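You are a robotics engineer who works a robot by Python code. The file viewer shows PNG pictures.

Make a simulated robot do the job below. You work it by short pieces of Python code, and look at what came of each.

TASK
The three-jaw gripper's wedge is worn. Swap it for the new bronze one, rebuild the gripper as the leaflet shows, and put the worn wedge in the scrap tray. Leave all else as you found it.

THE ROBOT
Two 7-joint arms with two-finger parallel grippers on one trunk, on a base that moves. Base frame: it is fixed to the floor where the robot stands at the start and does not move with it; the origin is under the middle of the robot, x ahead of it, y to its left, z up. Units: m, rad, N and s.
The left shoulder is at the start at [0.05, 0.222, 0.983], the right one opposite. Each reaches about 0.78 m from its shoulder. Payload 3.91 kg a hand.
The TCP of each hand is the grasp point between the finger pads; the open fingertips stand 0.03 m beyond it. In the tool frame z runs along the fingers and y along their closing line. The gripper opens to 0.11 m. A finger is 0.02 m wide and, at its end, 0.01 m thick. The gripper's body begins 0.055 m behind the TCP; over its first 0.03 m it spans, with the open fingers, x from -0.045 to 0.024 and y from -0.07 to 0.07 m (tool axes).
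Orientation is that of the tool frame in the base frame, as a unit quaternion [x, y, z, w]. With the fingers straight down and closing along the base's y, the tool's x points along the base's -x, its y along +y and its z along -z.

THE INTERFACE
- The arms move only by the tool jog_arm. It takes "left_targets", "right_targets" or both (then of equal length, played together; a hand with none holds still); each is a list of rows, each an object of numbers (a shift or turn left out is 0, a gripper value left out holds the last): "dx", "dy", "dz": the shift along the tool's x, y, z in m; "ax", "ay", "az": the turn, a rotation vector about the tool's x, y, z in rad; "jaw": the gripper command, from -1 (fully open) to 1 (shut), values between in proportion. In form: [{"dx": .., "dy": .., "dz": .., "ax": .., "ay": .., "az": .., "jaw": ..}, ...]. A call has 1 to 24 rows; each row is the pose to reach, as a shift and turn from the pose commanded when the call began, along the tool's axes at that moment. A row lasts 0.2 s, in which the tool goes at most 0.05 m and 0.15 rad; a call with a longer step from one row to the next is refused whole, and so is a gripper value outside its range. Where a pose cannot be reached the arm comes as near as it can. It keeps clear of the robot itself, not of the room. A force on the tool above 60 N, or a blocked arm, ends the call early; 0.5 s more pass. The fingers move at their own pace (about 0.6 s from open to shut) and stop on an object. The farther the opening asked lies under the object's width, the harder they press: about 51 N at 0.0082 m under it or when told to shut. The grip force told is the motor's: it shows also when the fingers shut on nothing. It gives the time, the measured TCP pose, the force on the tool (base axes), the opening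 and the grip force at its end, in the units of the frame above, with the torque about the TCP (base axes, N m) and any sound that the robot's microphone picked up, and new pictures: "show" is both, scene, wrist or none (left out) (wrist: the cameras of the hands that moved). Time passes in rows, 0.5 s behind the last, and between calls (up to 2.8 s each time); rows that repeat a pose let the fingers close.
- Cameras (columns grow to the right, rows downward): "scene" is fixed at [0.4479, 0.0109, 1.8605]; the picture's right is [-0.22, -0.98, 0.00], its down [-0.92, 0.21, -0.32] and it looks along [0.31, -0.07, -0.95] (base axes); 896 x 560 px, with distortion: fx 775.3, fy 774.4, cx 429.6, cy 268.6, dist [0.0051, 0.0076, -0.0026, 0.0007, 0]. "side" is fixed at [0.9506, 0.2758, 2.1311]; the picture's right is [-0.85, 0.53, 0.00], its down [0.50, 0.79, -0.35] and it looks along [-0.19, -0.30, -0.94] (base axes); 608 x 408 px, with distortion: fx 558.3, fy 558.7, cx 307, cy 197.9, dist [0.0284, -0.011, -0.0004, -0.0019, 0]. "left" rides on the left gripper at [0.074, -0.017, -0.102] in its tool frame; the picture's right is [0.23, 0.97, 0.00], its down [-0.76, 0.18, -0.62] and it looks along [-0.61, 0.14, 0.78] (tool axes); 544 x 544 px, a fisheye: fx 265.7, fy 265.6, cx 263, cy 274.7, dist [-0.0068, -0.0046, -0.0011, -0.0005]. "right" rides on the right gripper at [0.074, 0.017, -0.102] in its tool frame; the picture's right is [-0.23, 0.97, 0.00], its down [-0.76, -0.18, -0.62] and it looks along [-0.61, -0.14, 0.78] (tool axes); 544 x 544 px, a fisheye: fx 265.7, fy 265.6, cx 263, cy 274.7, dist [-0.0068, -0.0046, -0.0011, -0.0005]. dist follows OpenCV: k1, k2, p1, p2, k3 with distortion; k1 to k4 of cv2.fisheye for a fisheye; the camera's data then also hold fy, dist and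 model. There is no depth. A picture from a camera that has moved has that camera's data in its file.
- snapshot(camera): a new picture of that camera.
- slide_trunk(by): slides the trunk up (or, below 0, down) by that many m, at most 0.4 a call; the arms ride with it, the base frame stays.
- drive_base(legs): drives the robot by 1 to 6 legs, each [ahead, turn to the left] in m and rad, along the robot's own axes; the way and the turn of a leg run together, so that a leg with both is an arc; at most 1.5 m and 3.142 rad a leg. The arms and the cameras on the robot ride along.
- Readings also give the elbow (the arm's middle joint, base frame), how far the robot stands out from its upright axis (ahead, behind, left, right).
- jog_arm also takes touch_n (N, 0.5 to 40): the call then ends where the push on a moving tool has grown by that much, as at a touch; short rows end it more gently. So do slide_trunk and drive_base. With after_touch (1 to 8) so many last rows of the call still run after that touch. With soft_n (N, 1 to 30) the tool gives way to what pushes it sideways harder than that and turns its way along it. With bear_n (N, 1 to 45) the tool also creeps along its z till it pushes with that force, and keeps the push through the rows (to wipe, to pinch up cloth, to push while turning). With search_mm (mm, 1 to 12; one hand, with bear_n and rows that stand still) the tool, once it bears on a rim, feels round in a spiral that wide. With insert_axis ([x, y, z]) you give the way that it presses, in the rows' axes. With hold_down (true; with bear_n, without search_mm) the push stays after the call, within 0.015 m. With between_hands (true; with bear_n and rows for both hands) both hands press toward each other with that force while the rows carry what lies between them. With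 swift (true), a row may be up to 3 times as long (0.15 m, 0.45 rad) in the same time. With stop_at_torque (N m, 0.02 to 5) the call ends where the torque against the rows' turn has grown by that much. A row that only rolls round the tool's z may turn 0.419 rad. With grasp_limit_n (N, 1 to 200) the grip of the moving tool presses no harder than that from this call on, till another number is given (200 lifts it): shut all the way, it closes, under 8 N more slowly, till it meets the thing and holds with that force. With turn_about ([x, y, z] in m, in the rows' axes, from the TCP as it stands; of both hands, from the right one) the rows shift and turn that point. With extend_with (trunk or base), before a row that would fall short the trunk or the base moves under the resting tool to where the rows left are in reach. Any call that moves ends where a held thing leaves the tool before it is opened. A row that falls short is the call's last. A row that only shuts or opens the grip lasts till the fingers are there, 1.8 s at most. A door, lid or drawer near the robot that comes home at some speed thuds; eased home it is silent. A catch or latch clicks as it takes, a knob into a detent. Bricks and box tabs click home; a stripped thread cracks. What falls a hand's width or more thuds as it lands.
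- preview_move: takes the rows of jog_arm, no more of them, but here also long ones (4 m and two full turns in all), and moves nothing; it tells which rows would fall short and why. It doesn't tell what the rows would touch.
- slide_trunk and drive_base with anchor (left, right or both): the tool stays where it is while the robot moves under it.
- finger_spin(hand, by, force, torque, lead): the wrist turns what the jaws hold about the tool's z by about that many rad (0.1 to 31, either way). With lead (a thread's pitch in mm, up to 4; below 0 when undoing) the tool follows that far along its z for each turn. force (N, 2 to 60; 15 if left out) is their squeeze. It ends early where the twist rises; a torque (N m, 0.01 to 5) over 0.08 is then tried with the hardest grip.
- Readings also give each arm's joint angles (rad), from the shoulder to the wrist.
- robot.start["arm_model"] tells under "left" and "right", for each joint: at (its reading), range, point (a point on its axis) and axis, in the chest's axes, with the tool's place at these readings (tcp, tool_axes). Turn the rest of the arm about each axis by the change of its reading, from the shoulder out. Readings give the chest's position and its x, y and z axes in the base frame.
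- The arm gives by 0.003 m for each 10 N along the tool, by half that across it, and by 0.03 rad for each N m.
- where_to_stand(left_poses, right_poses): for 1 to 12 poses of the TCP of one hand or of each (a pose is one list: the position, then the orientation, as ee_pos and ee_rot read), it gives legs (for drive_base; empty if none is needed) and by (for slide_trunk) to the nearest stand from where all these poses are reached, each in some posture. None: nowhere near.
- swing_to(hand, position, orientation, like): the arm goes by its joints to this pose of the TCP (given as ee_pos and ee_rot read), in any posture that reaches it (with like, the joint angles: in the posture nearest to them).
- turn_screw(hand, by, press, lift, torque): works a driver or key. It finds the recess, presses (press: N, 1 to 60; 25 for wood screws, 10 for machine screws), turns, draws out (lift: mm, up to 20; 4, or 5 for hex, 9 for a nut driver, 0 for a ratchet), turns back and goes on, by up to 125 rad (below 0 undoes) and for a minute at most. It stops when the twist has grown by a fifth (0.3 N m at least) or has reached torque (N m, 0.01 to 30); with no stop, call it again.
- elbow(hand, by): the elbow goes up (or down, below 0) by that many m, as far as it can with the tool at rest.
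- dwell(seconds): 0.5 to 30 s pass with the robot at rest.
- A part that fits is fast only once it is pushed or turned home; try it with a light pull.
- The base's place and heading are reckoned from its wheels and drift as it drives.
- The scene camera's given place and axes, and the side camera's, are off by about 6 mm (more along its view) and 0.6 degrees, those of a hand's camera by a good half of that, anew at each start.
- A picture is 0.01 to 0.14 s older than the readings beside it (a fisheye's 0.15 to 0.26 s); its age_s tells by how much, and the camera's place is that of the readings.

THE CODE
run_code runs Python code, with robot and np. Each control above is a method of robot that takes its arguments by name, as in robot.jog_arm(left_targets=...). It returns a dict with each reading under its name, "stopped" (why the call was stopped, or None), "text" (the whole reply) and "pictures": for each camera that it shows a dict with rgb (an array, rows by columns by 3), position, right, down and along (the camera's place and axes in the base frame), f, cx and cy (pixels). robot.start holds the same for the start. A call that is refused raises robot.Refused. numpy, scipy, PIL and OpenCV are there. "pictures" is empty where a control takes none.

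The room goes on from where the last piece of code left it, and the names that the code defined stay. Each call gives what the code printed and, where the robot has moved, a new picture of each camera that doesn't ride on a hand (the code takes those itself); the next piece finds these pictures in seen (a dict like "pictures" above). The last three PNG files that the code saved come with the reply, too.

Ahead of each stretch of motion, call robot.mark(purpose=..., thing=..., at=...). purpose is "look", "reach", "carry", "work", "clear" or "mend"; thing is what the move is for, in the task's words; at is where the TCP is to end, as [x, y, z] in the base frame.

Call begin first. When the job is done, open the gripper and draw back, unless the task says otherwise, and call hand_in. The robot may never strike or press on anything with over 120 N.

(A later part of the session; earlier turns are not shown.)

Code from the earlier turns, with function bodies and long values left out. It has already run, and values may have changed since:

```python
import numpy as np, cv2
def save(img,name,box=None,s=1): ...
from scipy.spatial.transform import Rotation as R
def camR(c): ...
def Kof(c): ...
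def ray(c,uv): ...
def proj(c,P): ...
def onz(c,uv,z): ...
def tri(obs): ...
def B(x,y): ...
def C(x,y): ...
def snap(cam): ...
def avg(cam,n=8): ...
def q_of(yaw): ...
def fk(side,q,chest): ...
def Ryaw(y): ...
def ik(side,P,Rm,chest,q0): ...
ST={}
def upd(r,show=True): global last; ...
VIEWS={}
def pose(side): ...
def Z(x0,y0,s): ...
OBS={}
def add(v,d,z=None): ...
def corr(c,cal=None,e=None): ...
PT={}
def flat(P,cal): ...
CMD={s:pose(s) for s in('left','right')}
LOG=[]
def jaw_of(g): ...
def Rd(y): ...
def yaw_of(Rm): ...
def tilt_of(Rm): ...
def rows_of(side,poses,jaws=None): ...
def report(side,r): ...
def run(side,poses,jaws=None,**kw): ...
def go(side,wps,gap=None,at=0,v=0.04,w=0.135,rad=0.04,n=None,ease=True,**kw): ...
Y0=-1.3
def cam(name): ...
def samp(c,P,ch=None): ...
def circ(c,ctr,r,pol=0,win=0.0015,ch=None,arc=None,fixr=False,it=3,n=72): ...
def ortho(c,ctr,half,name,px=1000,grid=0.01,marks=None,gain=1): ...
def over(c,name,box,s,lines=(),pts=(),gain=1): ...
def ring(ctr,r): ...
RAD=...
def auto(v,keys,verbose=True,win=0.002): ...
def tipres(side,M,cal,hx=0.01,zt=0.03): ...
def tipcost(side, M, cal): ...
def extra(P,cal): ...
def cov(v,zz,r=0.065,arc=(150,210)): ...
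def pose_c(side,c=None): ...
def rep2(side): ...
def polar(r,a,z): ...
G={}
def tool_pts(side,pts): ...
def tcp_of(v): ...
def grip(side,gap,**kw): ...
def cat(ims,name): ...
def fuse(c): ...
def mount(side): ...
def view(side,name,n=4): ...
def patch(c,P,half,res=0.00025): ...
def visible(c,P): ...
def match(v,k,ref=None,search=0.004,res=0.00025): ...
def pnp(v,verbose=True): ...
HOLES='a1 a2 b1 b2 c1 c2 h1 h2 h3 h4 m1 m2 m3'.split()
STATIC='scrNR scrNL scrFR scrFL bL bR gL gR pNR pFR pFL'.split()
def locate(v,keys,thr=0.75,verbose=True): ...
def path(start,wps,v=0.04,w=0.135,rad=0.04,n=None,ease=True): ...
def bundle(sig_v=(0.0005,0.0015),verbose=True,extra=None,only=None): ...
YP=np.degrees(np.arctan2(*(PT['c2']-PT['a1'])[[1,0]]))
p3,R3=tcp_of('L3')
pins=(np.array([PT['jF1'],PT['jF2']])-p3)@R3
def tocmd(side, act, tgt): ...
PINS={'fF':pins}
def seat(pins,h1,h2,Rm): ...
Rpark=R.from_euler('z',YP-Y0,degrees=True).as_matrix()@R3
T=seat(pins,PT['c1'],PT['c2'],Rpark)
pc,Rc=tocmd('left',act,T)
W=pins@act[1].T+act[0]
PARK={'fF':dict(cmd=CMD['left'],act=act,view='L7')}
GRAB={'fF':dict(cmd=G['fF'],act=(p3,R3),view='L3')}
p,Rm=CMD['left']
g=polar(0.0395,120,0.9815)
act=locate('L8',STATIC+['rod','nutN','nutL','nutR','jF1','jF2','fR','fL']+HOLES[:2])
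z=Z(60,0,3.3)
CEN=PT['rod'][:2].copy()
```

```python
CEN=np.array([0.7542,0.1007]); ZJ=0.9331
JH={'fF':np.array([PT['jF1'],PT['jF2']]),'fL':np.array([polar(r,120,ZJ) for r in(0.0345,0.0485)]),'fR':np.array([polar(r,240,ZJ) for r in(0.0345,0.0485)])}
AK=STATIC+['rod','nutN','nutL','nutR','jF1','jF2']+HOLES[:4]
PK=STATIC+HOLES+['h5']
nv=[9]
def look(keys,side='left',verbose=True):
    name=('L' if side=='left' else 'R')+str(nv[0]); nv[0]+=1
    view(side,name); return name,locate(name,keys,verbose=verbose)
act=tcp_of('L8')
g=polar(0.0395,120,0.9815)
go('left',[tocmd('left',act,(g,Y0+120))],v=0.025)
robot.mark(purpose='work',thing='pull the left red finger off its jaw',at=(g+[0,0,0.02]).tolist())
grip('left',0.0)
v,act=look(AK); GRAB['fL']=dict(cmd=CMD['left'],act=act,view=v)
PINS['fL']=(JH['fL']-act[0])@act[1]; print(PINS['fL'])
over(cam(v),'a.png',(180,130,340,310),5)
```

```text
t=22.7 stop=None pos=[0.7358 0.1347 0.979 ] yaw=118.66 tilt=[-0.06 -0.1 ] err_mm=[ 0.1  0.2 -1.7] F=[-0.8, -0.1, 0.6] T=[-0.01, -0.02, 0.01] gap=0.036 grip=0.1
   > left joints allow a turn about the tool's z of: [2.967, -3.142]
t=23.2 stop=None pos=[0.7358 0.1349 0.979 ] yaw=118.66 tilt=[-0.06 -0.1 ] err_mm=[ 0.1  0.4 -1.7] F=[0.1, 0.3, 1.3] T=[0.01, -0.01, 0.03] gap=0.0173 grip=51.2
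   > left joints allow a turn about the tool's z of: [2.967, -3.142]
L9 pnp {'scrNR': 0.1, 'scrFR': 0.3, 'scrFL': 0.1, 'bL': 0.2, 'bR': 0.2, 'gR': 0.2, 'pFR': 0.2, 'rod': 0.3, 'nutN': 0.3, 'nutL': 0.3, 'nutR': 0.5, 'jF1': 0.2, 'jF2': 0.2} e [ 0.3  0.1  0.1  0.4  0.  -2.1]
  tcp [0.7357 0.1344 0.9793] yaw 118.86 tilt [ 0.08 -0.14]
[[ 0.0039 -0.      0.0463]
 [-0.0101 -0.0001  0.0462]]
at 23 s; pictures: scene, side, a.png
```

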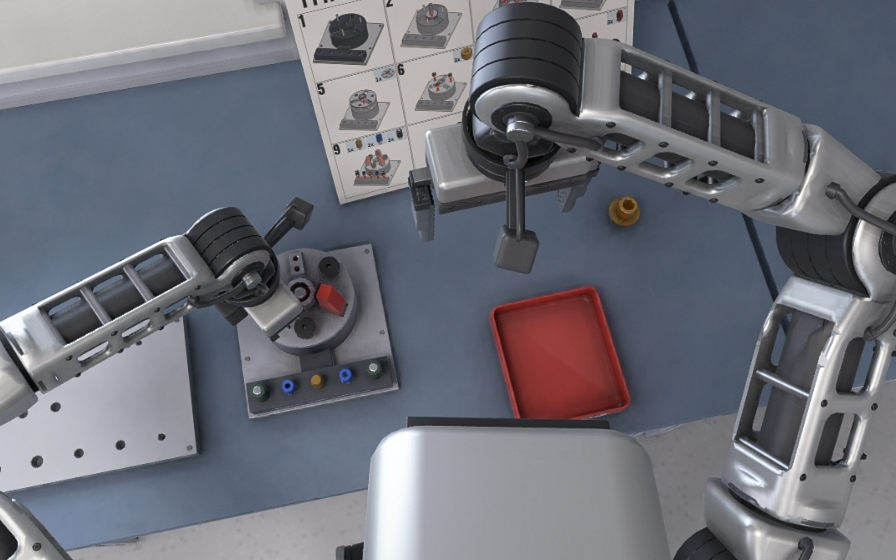

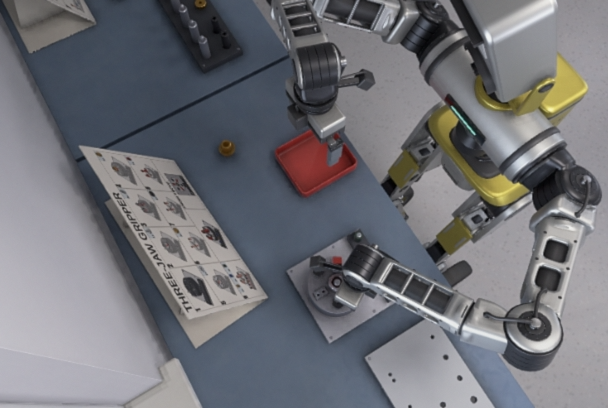

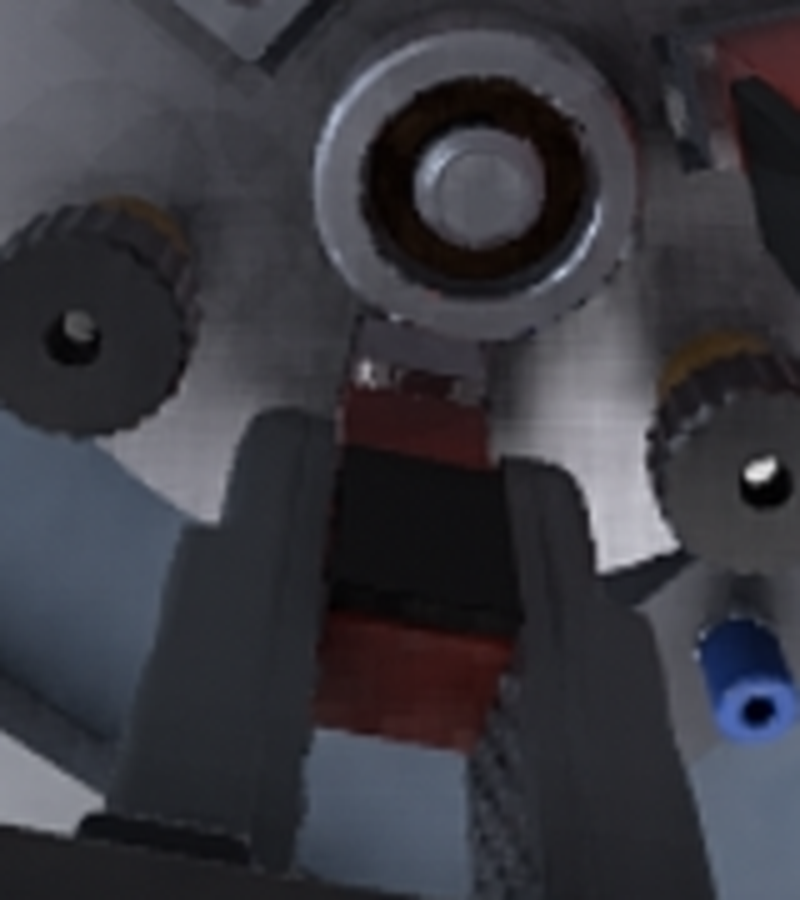

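```python
def park_pose(key,h,az):
    Rp=R.from_euler('z',YP-(Y0+az),degrees=True).as_matrix()@GRAB[key]['act'][1]
    return seat(PINS[key],PT[h+'1'],PT[h+'2'],Rp)
T=park_pose('fL','b',120); print(T[0],yaw_of(T[1]))
robot.mark(purpose='carry',thing='left red finger, to the holes in the parts plate',at=T[0].tolist())
p,Rm=CMD['left']
go('left',[(p+[0,0,0.014],Rm),(p+[0,0,0.065],Rm),(T[0]+[0,-0.01,0.085],T[1]),(T[0]+[0,0,0.019],T[1])],v=[0.008,0.02,0.045,0.045,0.03],rad=[0.005,0.025,0.04])
v,act=look([k for k in PK if k not in('b1','b2','c1','c2')])
W=PINS['fL']@act[1].T+act[0]; print('to holes',np.array([PT['b1'],PT['b2']])-W)
over(cam(v),'a.png',(100,0,544,330),3,pts=list(PT.values()))
```

```text
[0.7574 0.398  0.9211] 88.89396210389368
t=26.1 stop=None pos=[0.7565 0.3989 0.9405] yaw=88.87 tilt=[-0.09 -0.57] err_mm=[-0.9  0.9  0.4] F=[0.6, -0.5, -0.5] T=[0.02, 0.0, 0.03] gap=0.0173 grip=51.1
   > left joints allow a turn about the tool's z of: [1.745, -4.189]
   > heard: pop
L10 pnp {'pNR': 1.0, 'pFR': 0.4, 'a2': 0.8, 'h1': 0.5, 'h2': 0.2, 'h3': 0.1, 'h4': 0.1, 'm1': 0.2} e [-0.5  0.1 -0.4 -0.9  0.1 -0.5]
  tcp [0.7579 0.3987 0.9404] yaw 88.85 tilt [-0.09 -0.49]
to holes [[-0.0003 -0.0004 -0.0193]
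 [-0.0004 -0.0004 -0.0192]]
at 26 s; pictures: scene, side, a.png
```

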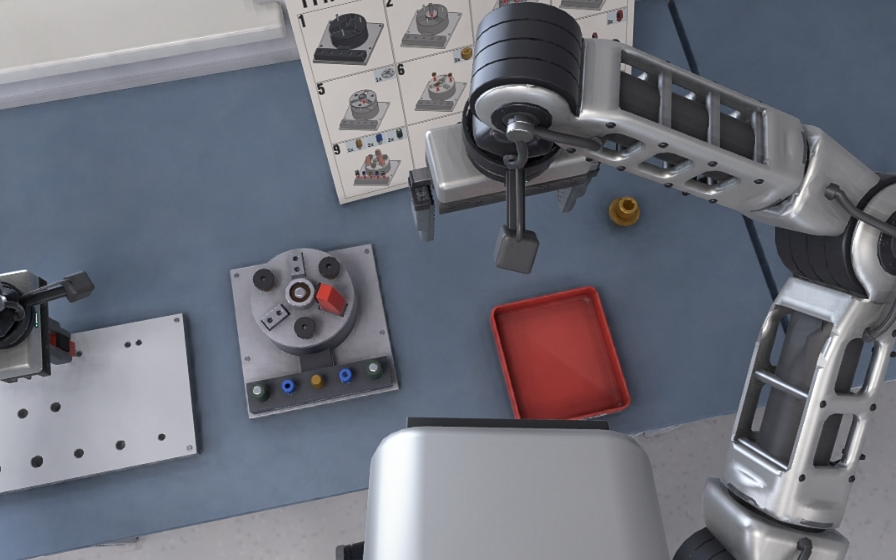

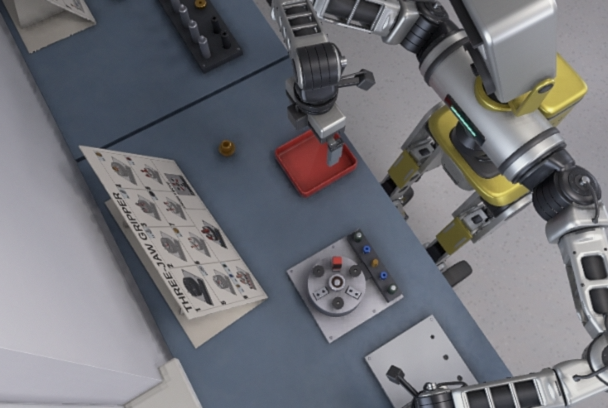

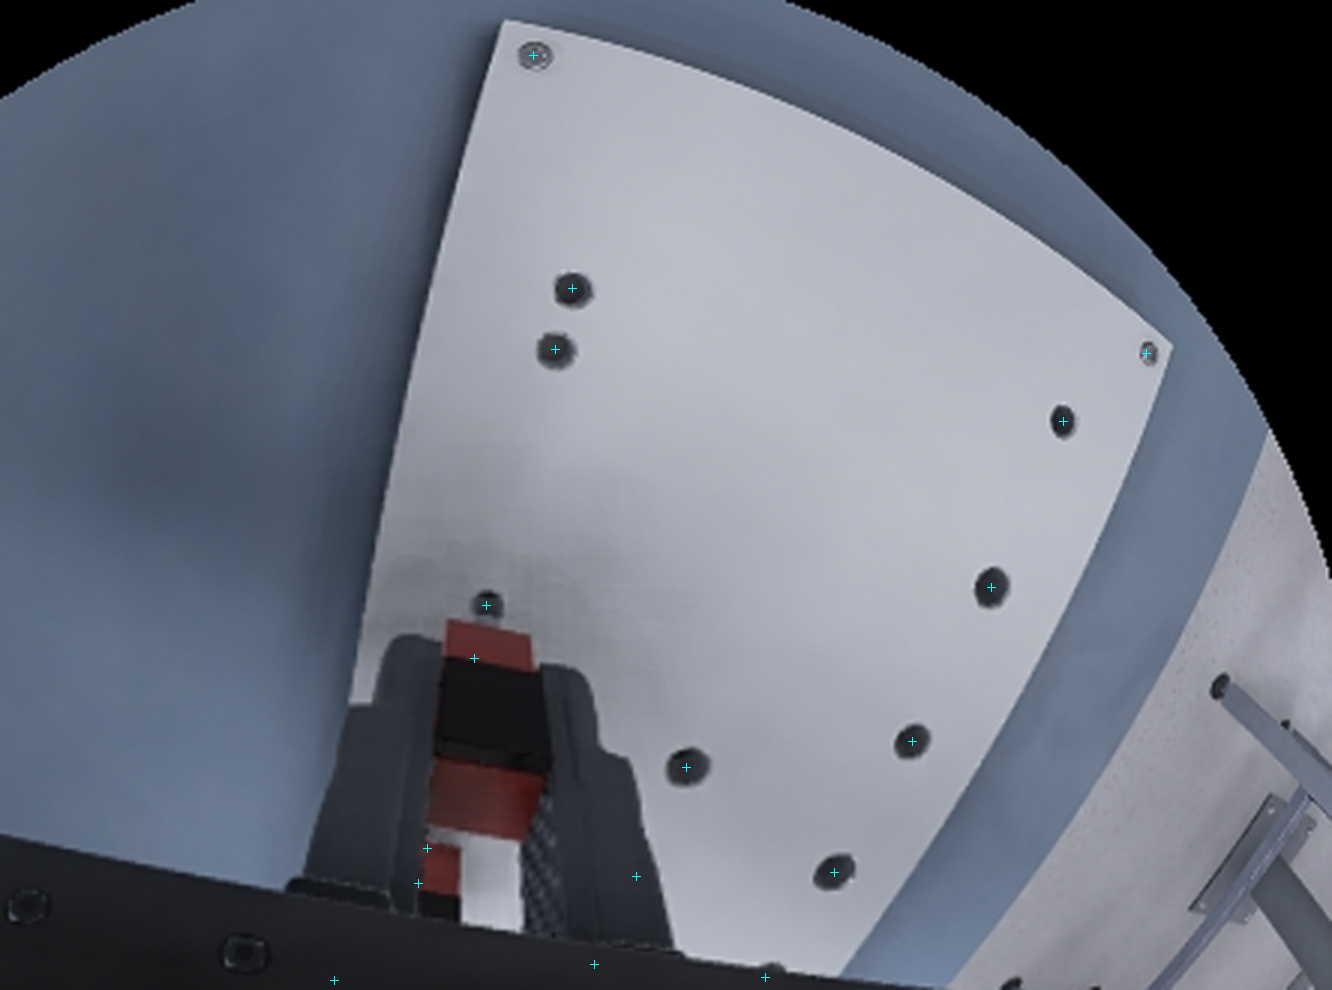

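```python
def lower(side,act,T,tn=5,over=0.002,step=0.004):
    pc,Rc=tocmd(side,act,T); h=CMD[side][0][2]-pc[2]
    n=max(1,int(np.ceil((h-0.002)/step))); ds=list(np.linspace(h,0.002,n+1)[1:])+list(np.arange(0.0,-over-1e-6,-0.002))
    return run(side,[(np.r_[pc[:2],pc[2]+d],Rc) for d in ds],touch_n=tn)
lower('left',act,T)
v,act=look([k for k in PK if k not in('b1','b2','c1','c2')])
W=PINS['fL']@act[1].T+act[0]; print('to holes',np.array([PT['b1'],PT['b2']])-W)
```

```text
t=28.1 stop=stopped in row 7 (left hand): the force on the tool changed by as much as was asked; the commanded pose now lies on the row's line, as far along as the tool got pos=[0.7581 0.3983 0.9224] yaw=88.70 tilt=[0. 0.] err_mm=[1.1 0.9 3.5] F=[-0.3, 0.3, 0.3] T=[0.02, 0.03, -0.01] gap=0.0173 grip=51.3
   > left joints allow a turn about the tool's z of: [1.745, -4.189]
   > stopped in row 7 (left hand): the force on the tool changed by as much as was asked; the commanded pose now lies on the row's line, as far along as the tool got
L11 pnp {'pFR': 0.8, 'a2': 0.8, 'h1': 0.2, 'h2': 0.1, 'h3': 0.2, 'h4': 0.2, 'm1': 0.1} e [-0.2 -0.4  0.2 -0.3  0.9 -1.2]
  tcp [0.758  0.3974 0.9219] yaw 88.83 tilt [-0.04  0.01]
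to holes [[-0.0004  0.0005 -0.0007]
 [-0.0006  0.0005 -0.0008]]
at 28 s; pictures: scene, side
```

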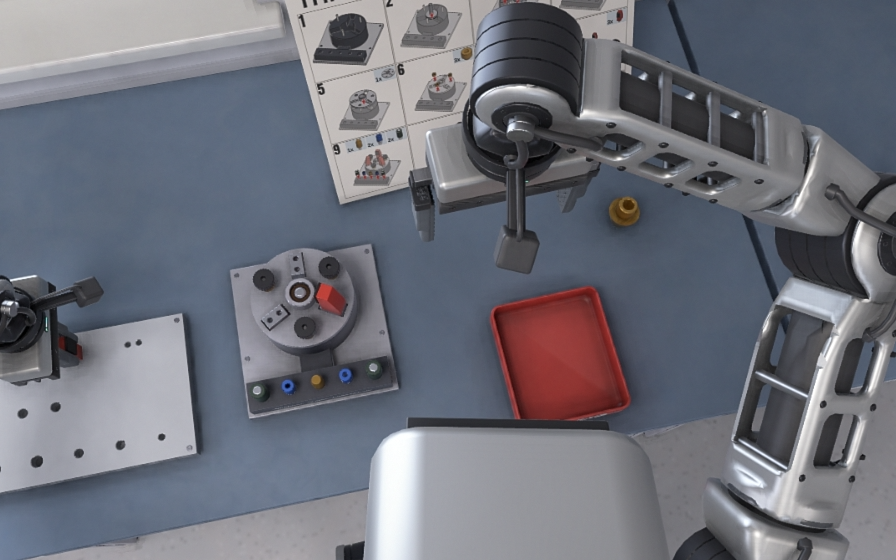

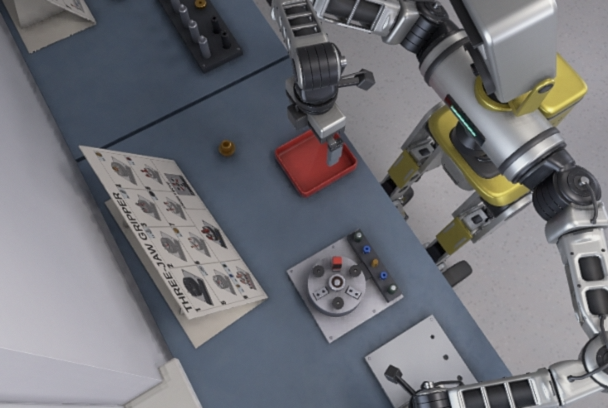

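```python
def run(side,poses,jaws=None,**kw):
    rows=rows_of(side,poses,jaws); start=CMD[side]
    r=upd(robot.jog_arm(**{side+'_targets':rows},**kw),False)
    CMD[side]=poses[-1]
    if r['stopped'] and 'on the row' in r['stopped'] and 'bear_n' not in kw and 'soft_n' not in kw:
        import re
        i=int(re.search(r'row (\d+)',r['stopped']).group(1))-1; i=min(i,len(poses)-1)
        a=start if i==0 else poses[i-1]; b=poses[i]; d=b[0]-a[0]
        t=(pose(side)[0]-a[0])@d/max(d@d,1e-12)
        CMD[side]=(a[0]+t*d,b[1])
    elif r['stopped'] or 'bear_n' in kw or 'soft_n' in kw: CMD[side]=pose(side)
    report(side,r)
    LOG.append((side,CMD[side],pose(side),r['stopped'],ST['chest position']))
    return r
def report(side,r):
    p,Rm=pose(side); c=CMD[side]
    print(f"t={ST['time']} pos={p} yaw={yaw_of(Rm):.2f} tilt={np.round(tilt_of(Rm),2)} err_mm={np.round((p-c[0])*1000,1)} F={ST[side+'_wrist_force']} T={ST[side+'_wrist_torque']} gap={ST[side+'_finger_gap']} grip={ST[side+'_grip_force']}")
    known=('time','left_','right_','trunk travel','robot x','stands out','chest ','left joints allow','right joints allow')
    ls=[l for l in r['text'].split('\n') if not l.startswith(known)]
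    if r['stopped'] and r['stopped'] not in ls: ls.append('STOP '+r['stopped'])
    for l in ls: print('   >',l)
lc=LOG[-1][1]; CMD['left']=(np.r_[lc[0][:2],pose('left')[0][2]],lc[1])
PARK['fL']=dict(cmd=CMD['left'],act=act,view=v)
robot.mark(purpose='clear',thing='left red finger',at=(CMD['left'][0]+[0,0,0.06]).tolist())
grip('left',0.036)
p,Rm=CMD['left']
g=polar(0.0415,240,0.9815)
robot.mark(purpose='reach',thing='right red finger of the gripper',at=g.tolist())
go('left',[([p[0],p[1],1.02],YP),([g[0]+0.003,g[1]+0.06,1.045],Y0+63),([g[0],g[1],1.028],Y0+60)],v=0.045,rad=[0.045,0.03])
v,act=look(AK+['fR'])
over(cam(v),'a.png',(60,0,500,330),3.3,pts=list(PT.values())+list(JH['fL']))
```

```text
t=28.7 pos=[0.7575 0.3992 0.9211] yaw=88.70 tilt=[0. 0.] err_mm=[ 0.5  1.8 -1.3] F=[0.2, -0.3, -0.2] T=[0.01, 0.01, 0.03] gap=0.0364 grip=0.0
t=31.7 pos=[0.7322 0.0649 1.0301] yaw=58.57 tilt=[ 0.21 -0.14] err_mm=[-0.4 -0.3  2.1] F=[-0.9, -0.5, -1.2] T=[-0.02, 0.0, 0.01] gap=0.0364 grip=0.0
L12 pnp {'scrNR': 0.4, 'scrFR': 0.1, 'bL': 0.3, 'bR': 0.1, 'gL': 0.1, 'gR': 0.4, 'pNR': 0.2} e [ 0.6 -0.2  0.2  0.4  0.6  0.6]
  tcp [0.7311 0.0655 1.0295] yaw 58.61 tilt [ 0.2  -0.16]
at 32 s; pictures: scene, side, a.png
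```

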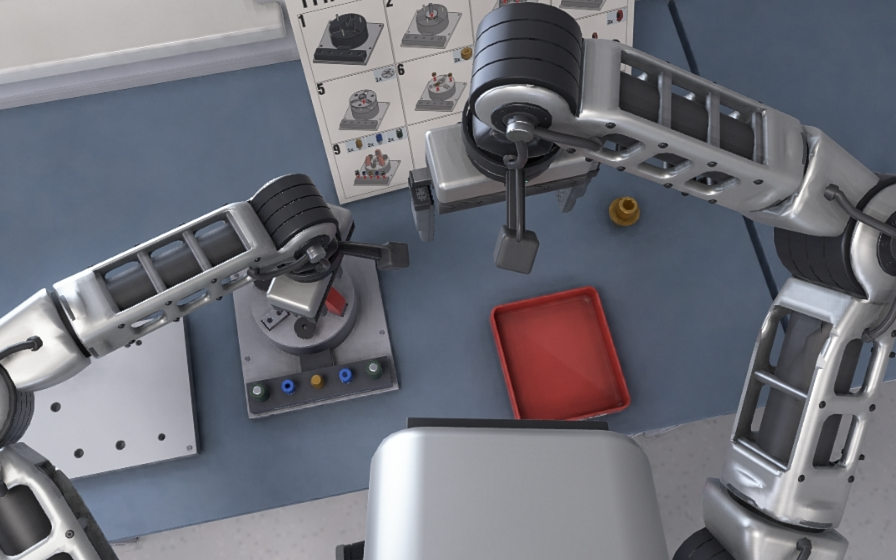

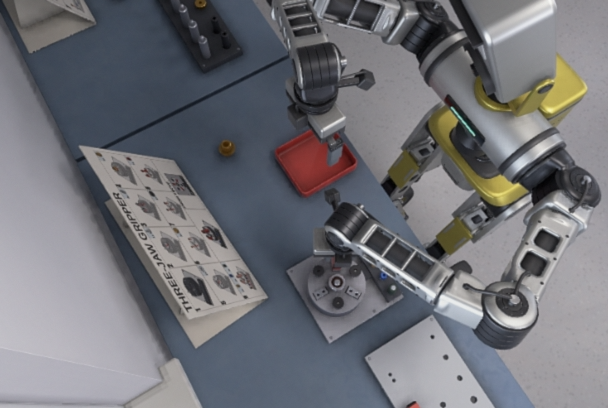

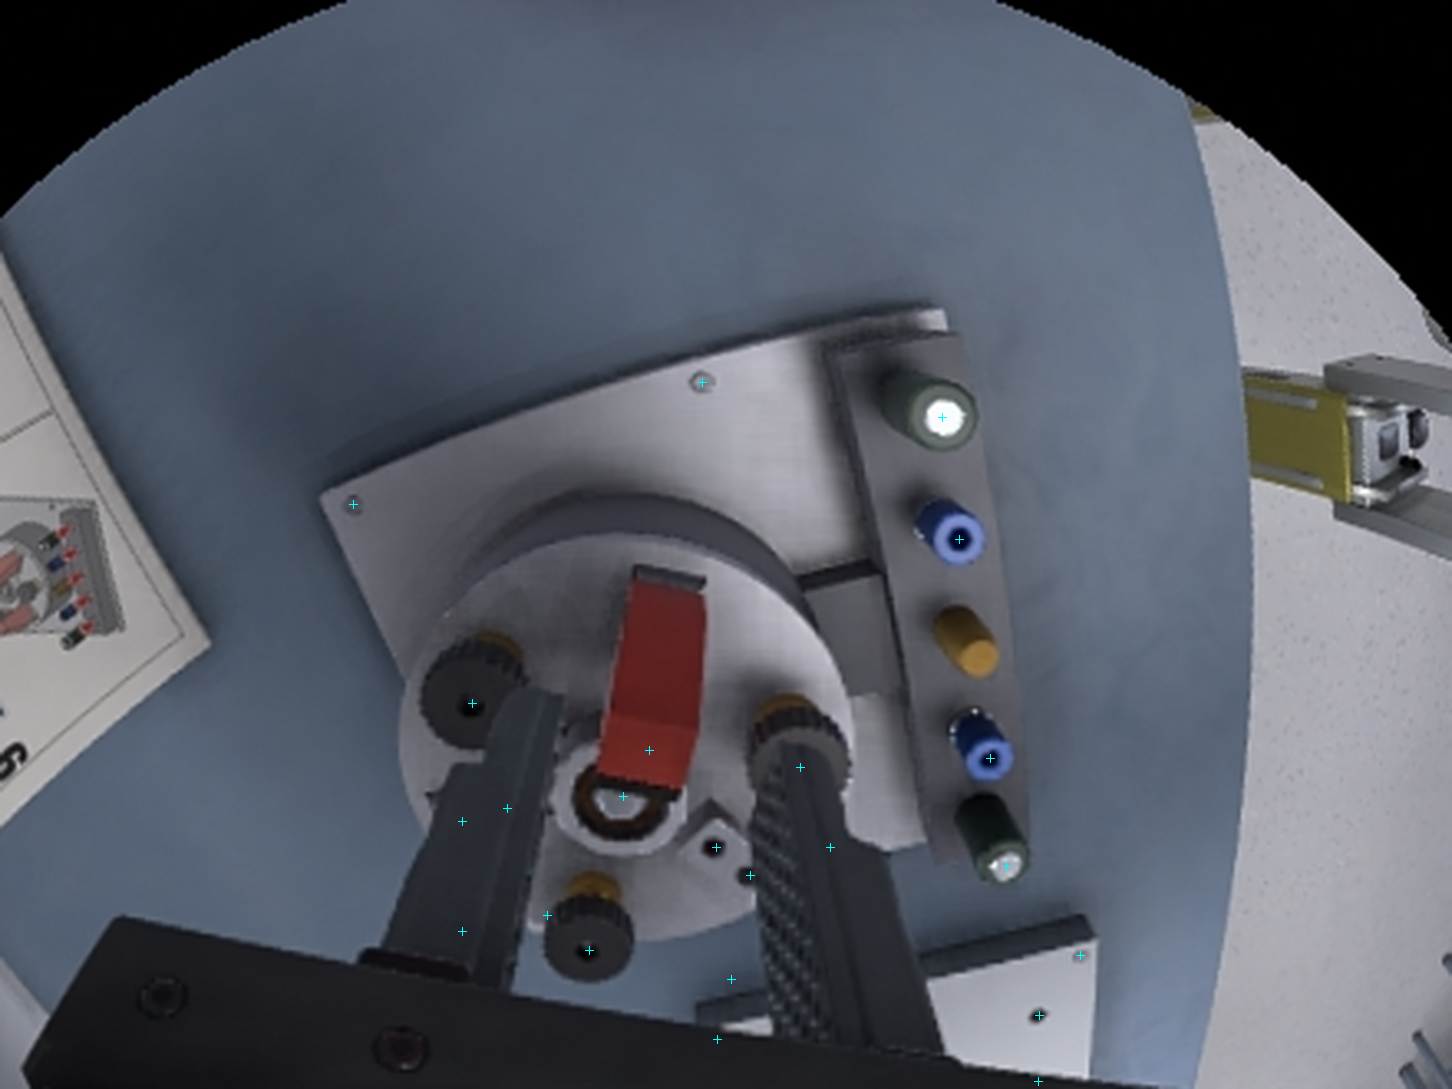

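```python
g=polar(0.0400,240,0.9825)
go('left',[tocmd('left',act,(g,Y0+60))],v=0.025)
robot.mark(purpose='work',thing='pull the right red finger off its jaw',at=(g+[0,0,0.02]).tolist())
grip('left',0.0)
v,act=look(AK); GRAB['fR']=dict(cmd=CMD['left'],act=act,view=v)
PINS['fR']=((JH['fR']-act[0])@act[1])[::-1]; print(PINS['fR'])
over(cam(v),'a.png',(180,130,340,310),5)
F=np.array(ST['left_wrist_force'])
assert abs(ST['left_finger_gap']-0.017)<0.002 and np.linalg.norm(F[:2])<8 and abs(PINS['fR'][:,1].mean())<0.001
T=park_pose('fR','a',60); print(T[0],yaw_of(T[1]))
robot.mark(purpose='carry',thing='right red finger, to the holes in the parts plate',at=T[0].tolist())
p,Rm=CMD['left']
go('left',[(p+[0,0,0.014],Rm),(p+[0,0,0.075],Rm),(T[0]+[0,-0.01,0.105],T[1]),(T[0]+[0,0,0.019],T[1])],v=[0.008,0.02,0.045,0.045,0.03],rad=[0.005,0.025,0.04])
v,act=look([k for k in PK if k not in('a1','a2','b1','b2','c1','c2')])
W=PINS['fR']@act[1].T+act[0]; print('to holes',np.array([PT['a1'],PT['a2']])-W)
over(cam(v),'b.png',(100,0,544,330),3,pts=list(PT.values()))
```

```text
t=33.0 pos=[0.7335 0.0654 0.9805] yaw=58.67 tilt=[-0.3  -0.17] err_mm=[-1.4 -0.8 -0.5] F=[0.0, -0.2, -0.1] T=[0.03, 0.0, 0.03] gap=0.0364 grip=0.1
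t=33.6 pos=[0.7335 0.0655 0.9805] yaw=58.67 tilt=[-0.3  -0.17] err_mm=[-1.4 -0.7 -0.5] F=[0.1, -0.4, 0.7] T=[0.01, -0.01, 0.01] gap=0.0172 grip=50.5
L13 pnp {'scrNR': 0.4, 'scrFR': 0.2, 'bL': 0.2, 'bR': 0.1, 'gL': 0.1, 'gR': 0.5} e [-0.1  0.2  0.4 -0.1 -0.7  0.2]
  tcp [0.7336 0.0656 0.9807] yaw 58.62 tilt [-0.31 -0.1 ]
[[ 0.0076  0.0005  0.0476]
 [-0.0064  0.0005  0.0476]]
[0.7566 0.3267 0.9224] 88.65874332213656
t=36.6 pos=[0.7565 0.3282 0.9401] yaw=88.38 tilt=[-0.17 -0.65] err_mm=[-0.1  1.5 -1.3] F=[-0.3, 0.3, -0.6] T=[0.01, -0.03, 0.04] gap=0.0172 grip=51.3
   > heard: pop
L14 pnp {'scrNL': 0.1, 'pNR': 1.0, 'pFR': 0.2, 'h1': 0.4, 'h2': 0.5, 'h3': 0.2} e [ 0.2  0.2 -1.2 -0.3  1.8 -0.9]
  tcp [0.7565 0.3275 0.9417] yaw 88.45 tilt [-0.28 -0.63]
to holes [[ 0.0002 -0.0004 -0.0193]
 [ 0.0001 -0.0005 -0.0192]]
at 37 s; pictures: scene, side, a.png, b.png
```

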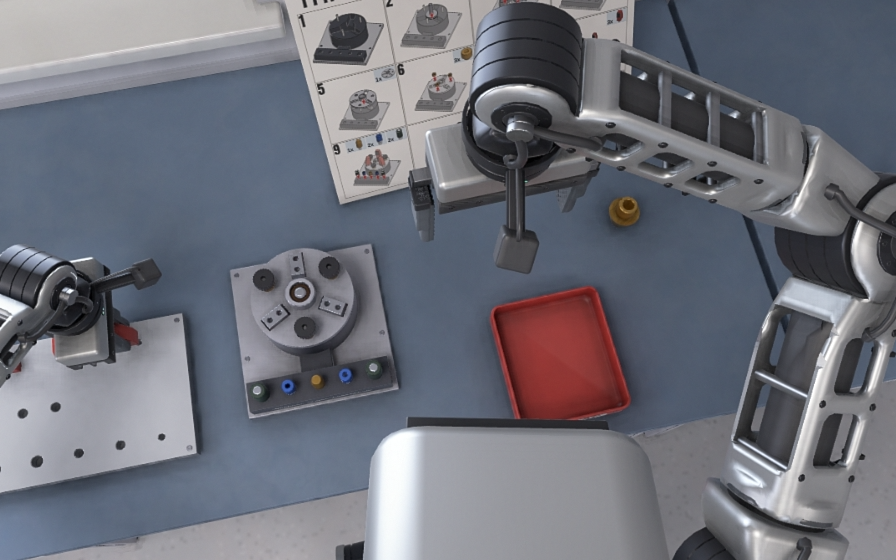

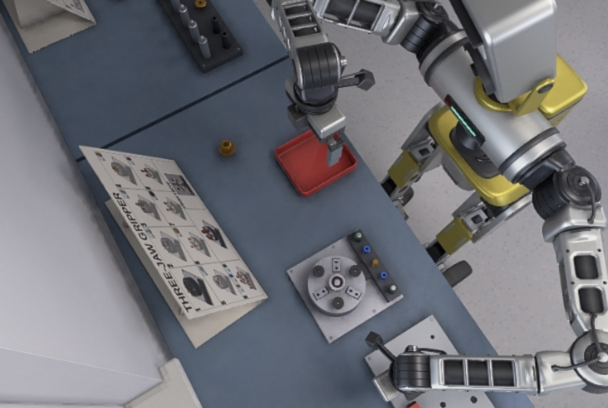

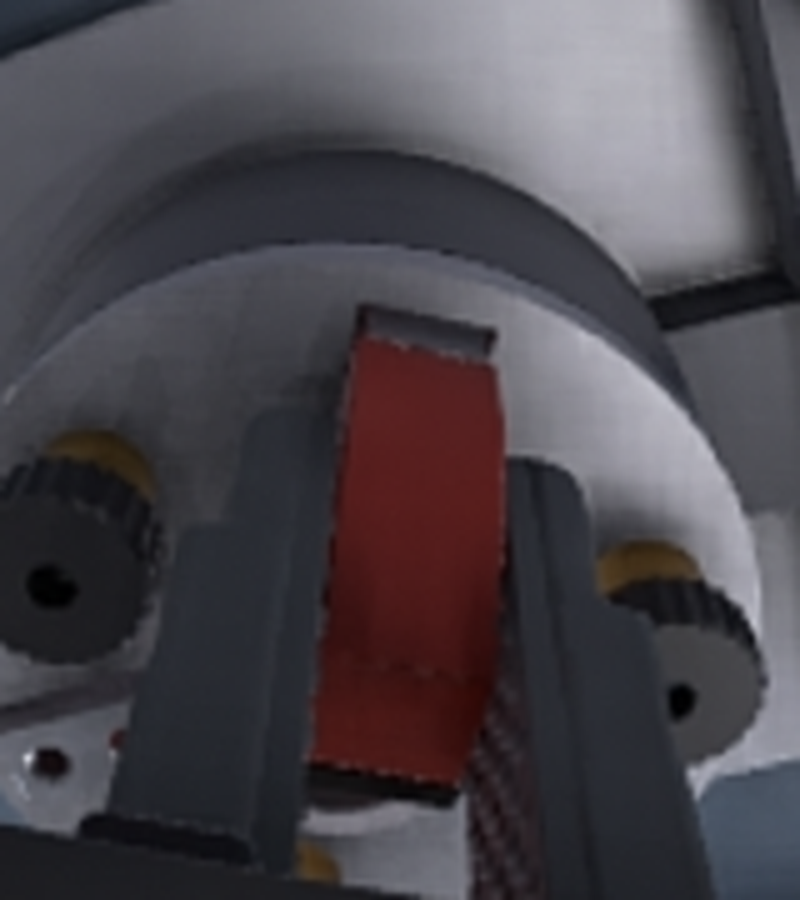

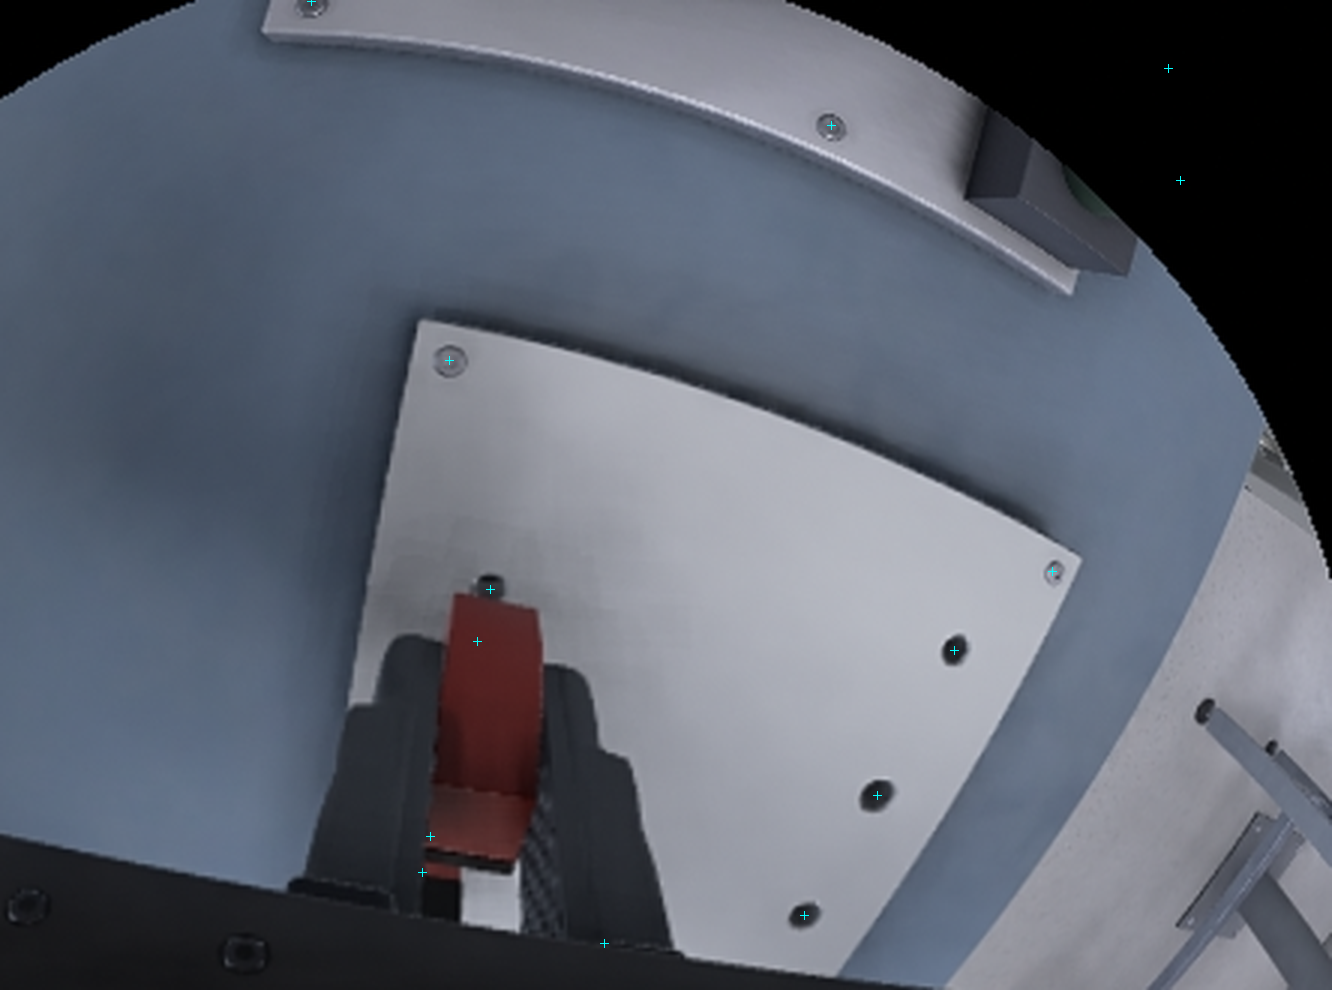

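```python
VIEWS['S2']=dict(avg('scene',4),side='scene'); VIEWS['D2']=dict(avg('side',4),side='side'); view('right','R2'); locate('R2',STATIC+['rod','nutN','nutL','nutR','jF1','jF2','h1','h2','h3'])
for key,nm in(('fF','jF'),('fL','jL'),('fR','jR')):
    for i in(0,1):
        o=[]
        for v,v0 in (('S2','S0'),('D2','D0'),('R2','R2')):
            ctr,r,res=circ(cam(v),JH[key][i],0.003,1,win=0.0015); o.append(np.round((ctr-JH[key][i])[:2]*1000,1).tolist())
            if key!='fF': OBS[(v0,nm+str(i+1))]=proj(cam(v),ctr); RAD[nm+str(i+1)]=0.0031
        print(nm,i,o)
PINS['fR'][:,1]=0.0002
T=park_pose('fR','a',60)
lower('left',act,T,over=0.002)
v,act=look([k for k in PK if k not in('a1','a2','b1','b2','c1','c2')])
W=PINS['fR']@act[1].T+act[0]; print('to holes',np.array([PT['a1'],PT['a2']])-W)
```

```text
R2 pnp {'scrNR': 0.0, 'scrNL': 0.1, 'scrFR': 0.6, 'bL': 0.2, 'bR': 0.1, 'gL': 0.2, 'gR': 0.0, 'pNR': 0.5, 'pFR': 0.2, 'rod': 0.1, 'nutN': 0.2, 'nutL': 0.4, 'nutR': 0.6, 'jF1': 0.1, 'jF2': 0.0} e [ 0.1  0.2  0.1 -0.8  0.1 -0.8]
  tcp [ 0.6909 -0.1019  1.2586] yaw 0.31 tilt [0.11 0.01]
jF 0 [[-0.5, 0.1], [-0.1, 0.0], [-0.1, 0.1]]
jF 1 [[-0.2, -0.2], [-0.2, 0.0], [0.2, 0.2]]
jL 0 [[0.3, 0.1], [0.3, -0.3], [0.3, -0.1]]
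jL 1 [[0.2, -0.0], [0.5, -0.2], [0.7, 0.0]]
jR 0 [[0.5, 1.3], [0.3, 1.5], [0.5, 1.5]]
jR 1 [[0.3, 1.3], [0.9, 1.5], [0.6, 1.7]]
t=38.8 pos=[0.7557 0.3264 0.9228] yaw=88.54 tilt=[-0.08 -0.08] err_mm=[-0.8  0.5  0. ] F=[-0.2, 0.5, 0.5] T=[0.0, 0.05, 0.01] gap=0.0172 grip=51.4
   > stopped in row 7 (left hand): the force on the tool changed by as much as was asked; the commanded pose now lies on the row's line, as far along as the tool got
L15 pnp {'scrNL': 0.2, 'pNR': 1.1, 'pFR': 0.2, 'h1': 0.1, 'h2': 0.5} e [-0.3 -0.1 -0.2  0.1 -0.6 -0.3]
  tcp [0.7563 0.3264 0.9229] yaw 88.50 tilt [-0.06 -0.14]
to holes [[-0.0001  0.0002 -0.0004]
 [-0.0001  0.0002 -0.0005]]
at 39 s; pictures: scene, side
```

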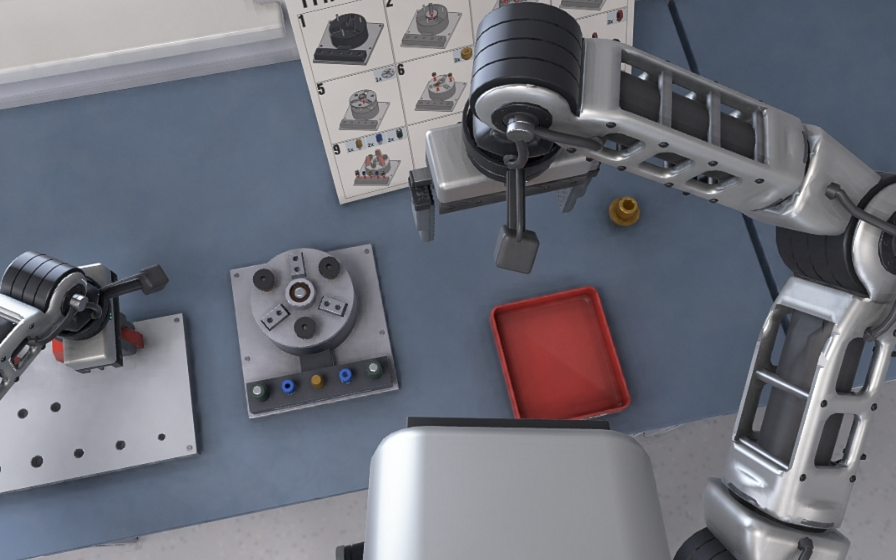

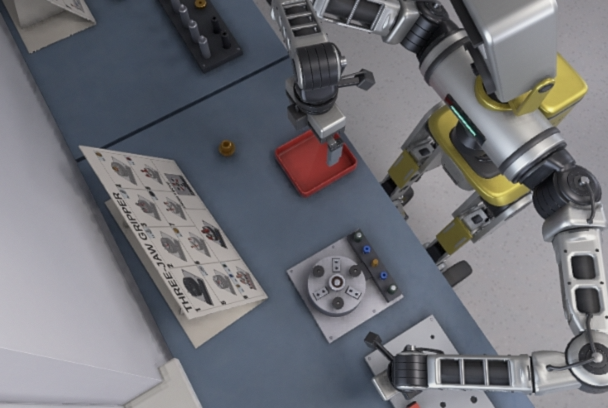

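```python
PARK['fR']=dict(cmd=CMD['left'],act=act,view=v)
bundle(extra=extra)
def multi(views,ctr,r,pol,zs,win=0.0015,arcs=None,ch=None):
    for zz in zs:
        o=[circ(cam(v),[ctr[0],ctr[1],zz],r,pol,win=win,arc=None if arcs is None else arcs.get(v),ch=ch) for v in views]
        C=np.array([x[0][:2] for x in o]); print('z',zz,'ctr',C.mean(0),'spread',np.round(C.std(0)*1000,2),'r',np.round([x[1]*1000 for x in o],1))
print('boss'); multi(['L1','L2','L8','L9','S2','D2','R2'],CEN,0.0172,-1,(0.941,0.943,0.945,0.947),win=0.001)
for k in('nutN','nutL','nutR'):
    print(k,PT[k]); multi(['L1','L2','L8','L9','S2','D2','R2'],PT[k],0.003,-1 ,(0.951,0.953),win=0.001) if 0 else None
def cyl(c,r,zs): return [ring([c[0],c[1],z],r) for z in zs]
L=[]
for k in('nutN','nutL','nutR'): L+=cyl(PT[k],0.0125,(0.952,0.940))+cyl(PT[k],0.009,(0.9265,))
L+=cyl(CEN,0.0175,(0.9445,0.9265))+cyl(CEN,0.063,(0.9265,0.9205))
over(cam('L13'),'a.png',(160,150,360,310),7,lines=L,gain=1.7)
over(cam('L12'),'b.png',(170,150,330,310),8,lines=L,gain=1.5)
over(cam('L9'),'c.png',(150,40,380,260),6,lines=L,gain=1.5)
```

```text
L14:0.21(h2 0.3) L15:0.20(pNR 0.3) L2:0.16(nutL 0.4) L3:0.20(nutL 0.7) L4:0.28(fR 0.9) L5:0.11(m3 0.2) L6:0.16(h2 0.4) L7:0.15(m3 0.3) L8:0.14(nutN 0.3) L9:0.17(nutR 0.4) R0:0.22(fR 1.0) R1:0.19(nutR 0.7) R2:0.20(nutR 0.6) S0:0.19(fF 0.4)
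left [ 1.7  1.4 -4.3 -7.   2.  -2.2]
right [-3.9 -2.6  0.9 -0.1 -1.5 -2.6]
boss
z 0.941 ctr [0.755  0.1015] spread [0.64 0.59] r [17.7 17.7 17.8 18.  17.8 17.4 18.1]
z 0.943 ctr [0.7548 0.1013] spread [0.24 0.29] r [17.6 17.4 17.7 17.8 17.8 17.4 18.1]
z 0.945 ctr [0.7547 0.101 ] spread [0.35 0.09] r [17.4 17.2 17.5 17.5 17.7 17.3 18. ]
z 0.947 ctr [0.7545 0.1008] spread [0.79 0.39] r [17.3 16.9 17.3 17.3 17.7 17.3 17.9]
nutN [0.7084 0.102  0.9509]
nutL [0.7781 0.1402 0.9523]
nutR [0.7767 0.0604 0.9522]
at 39 s; pictures: a.png, b.png, c.png
```

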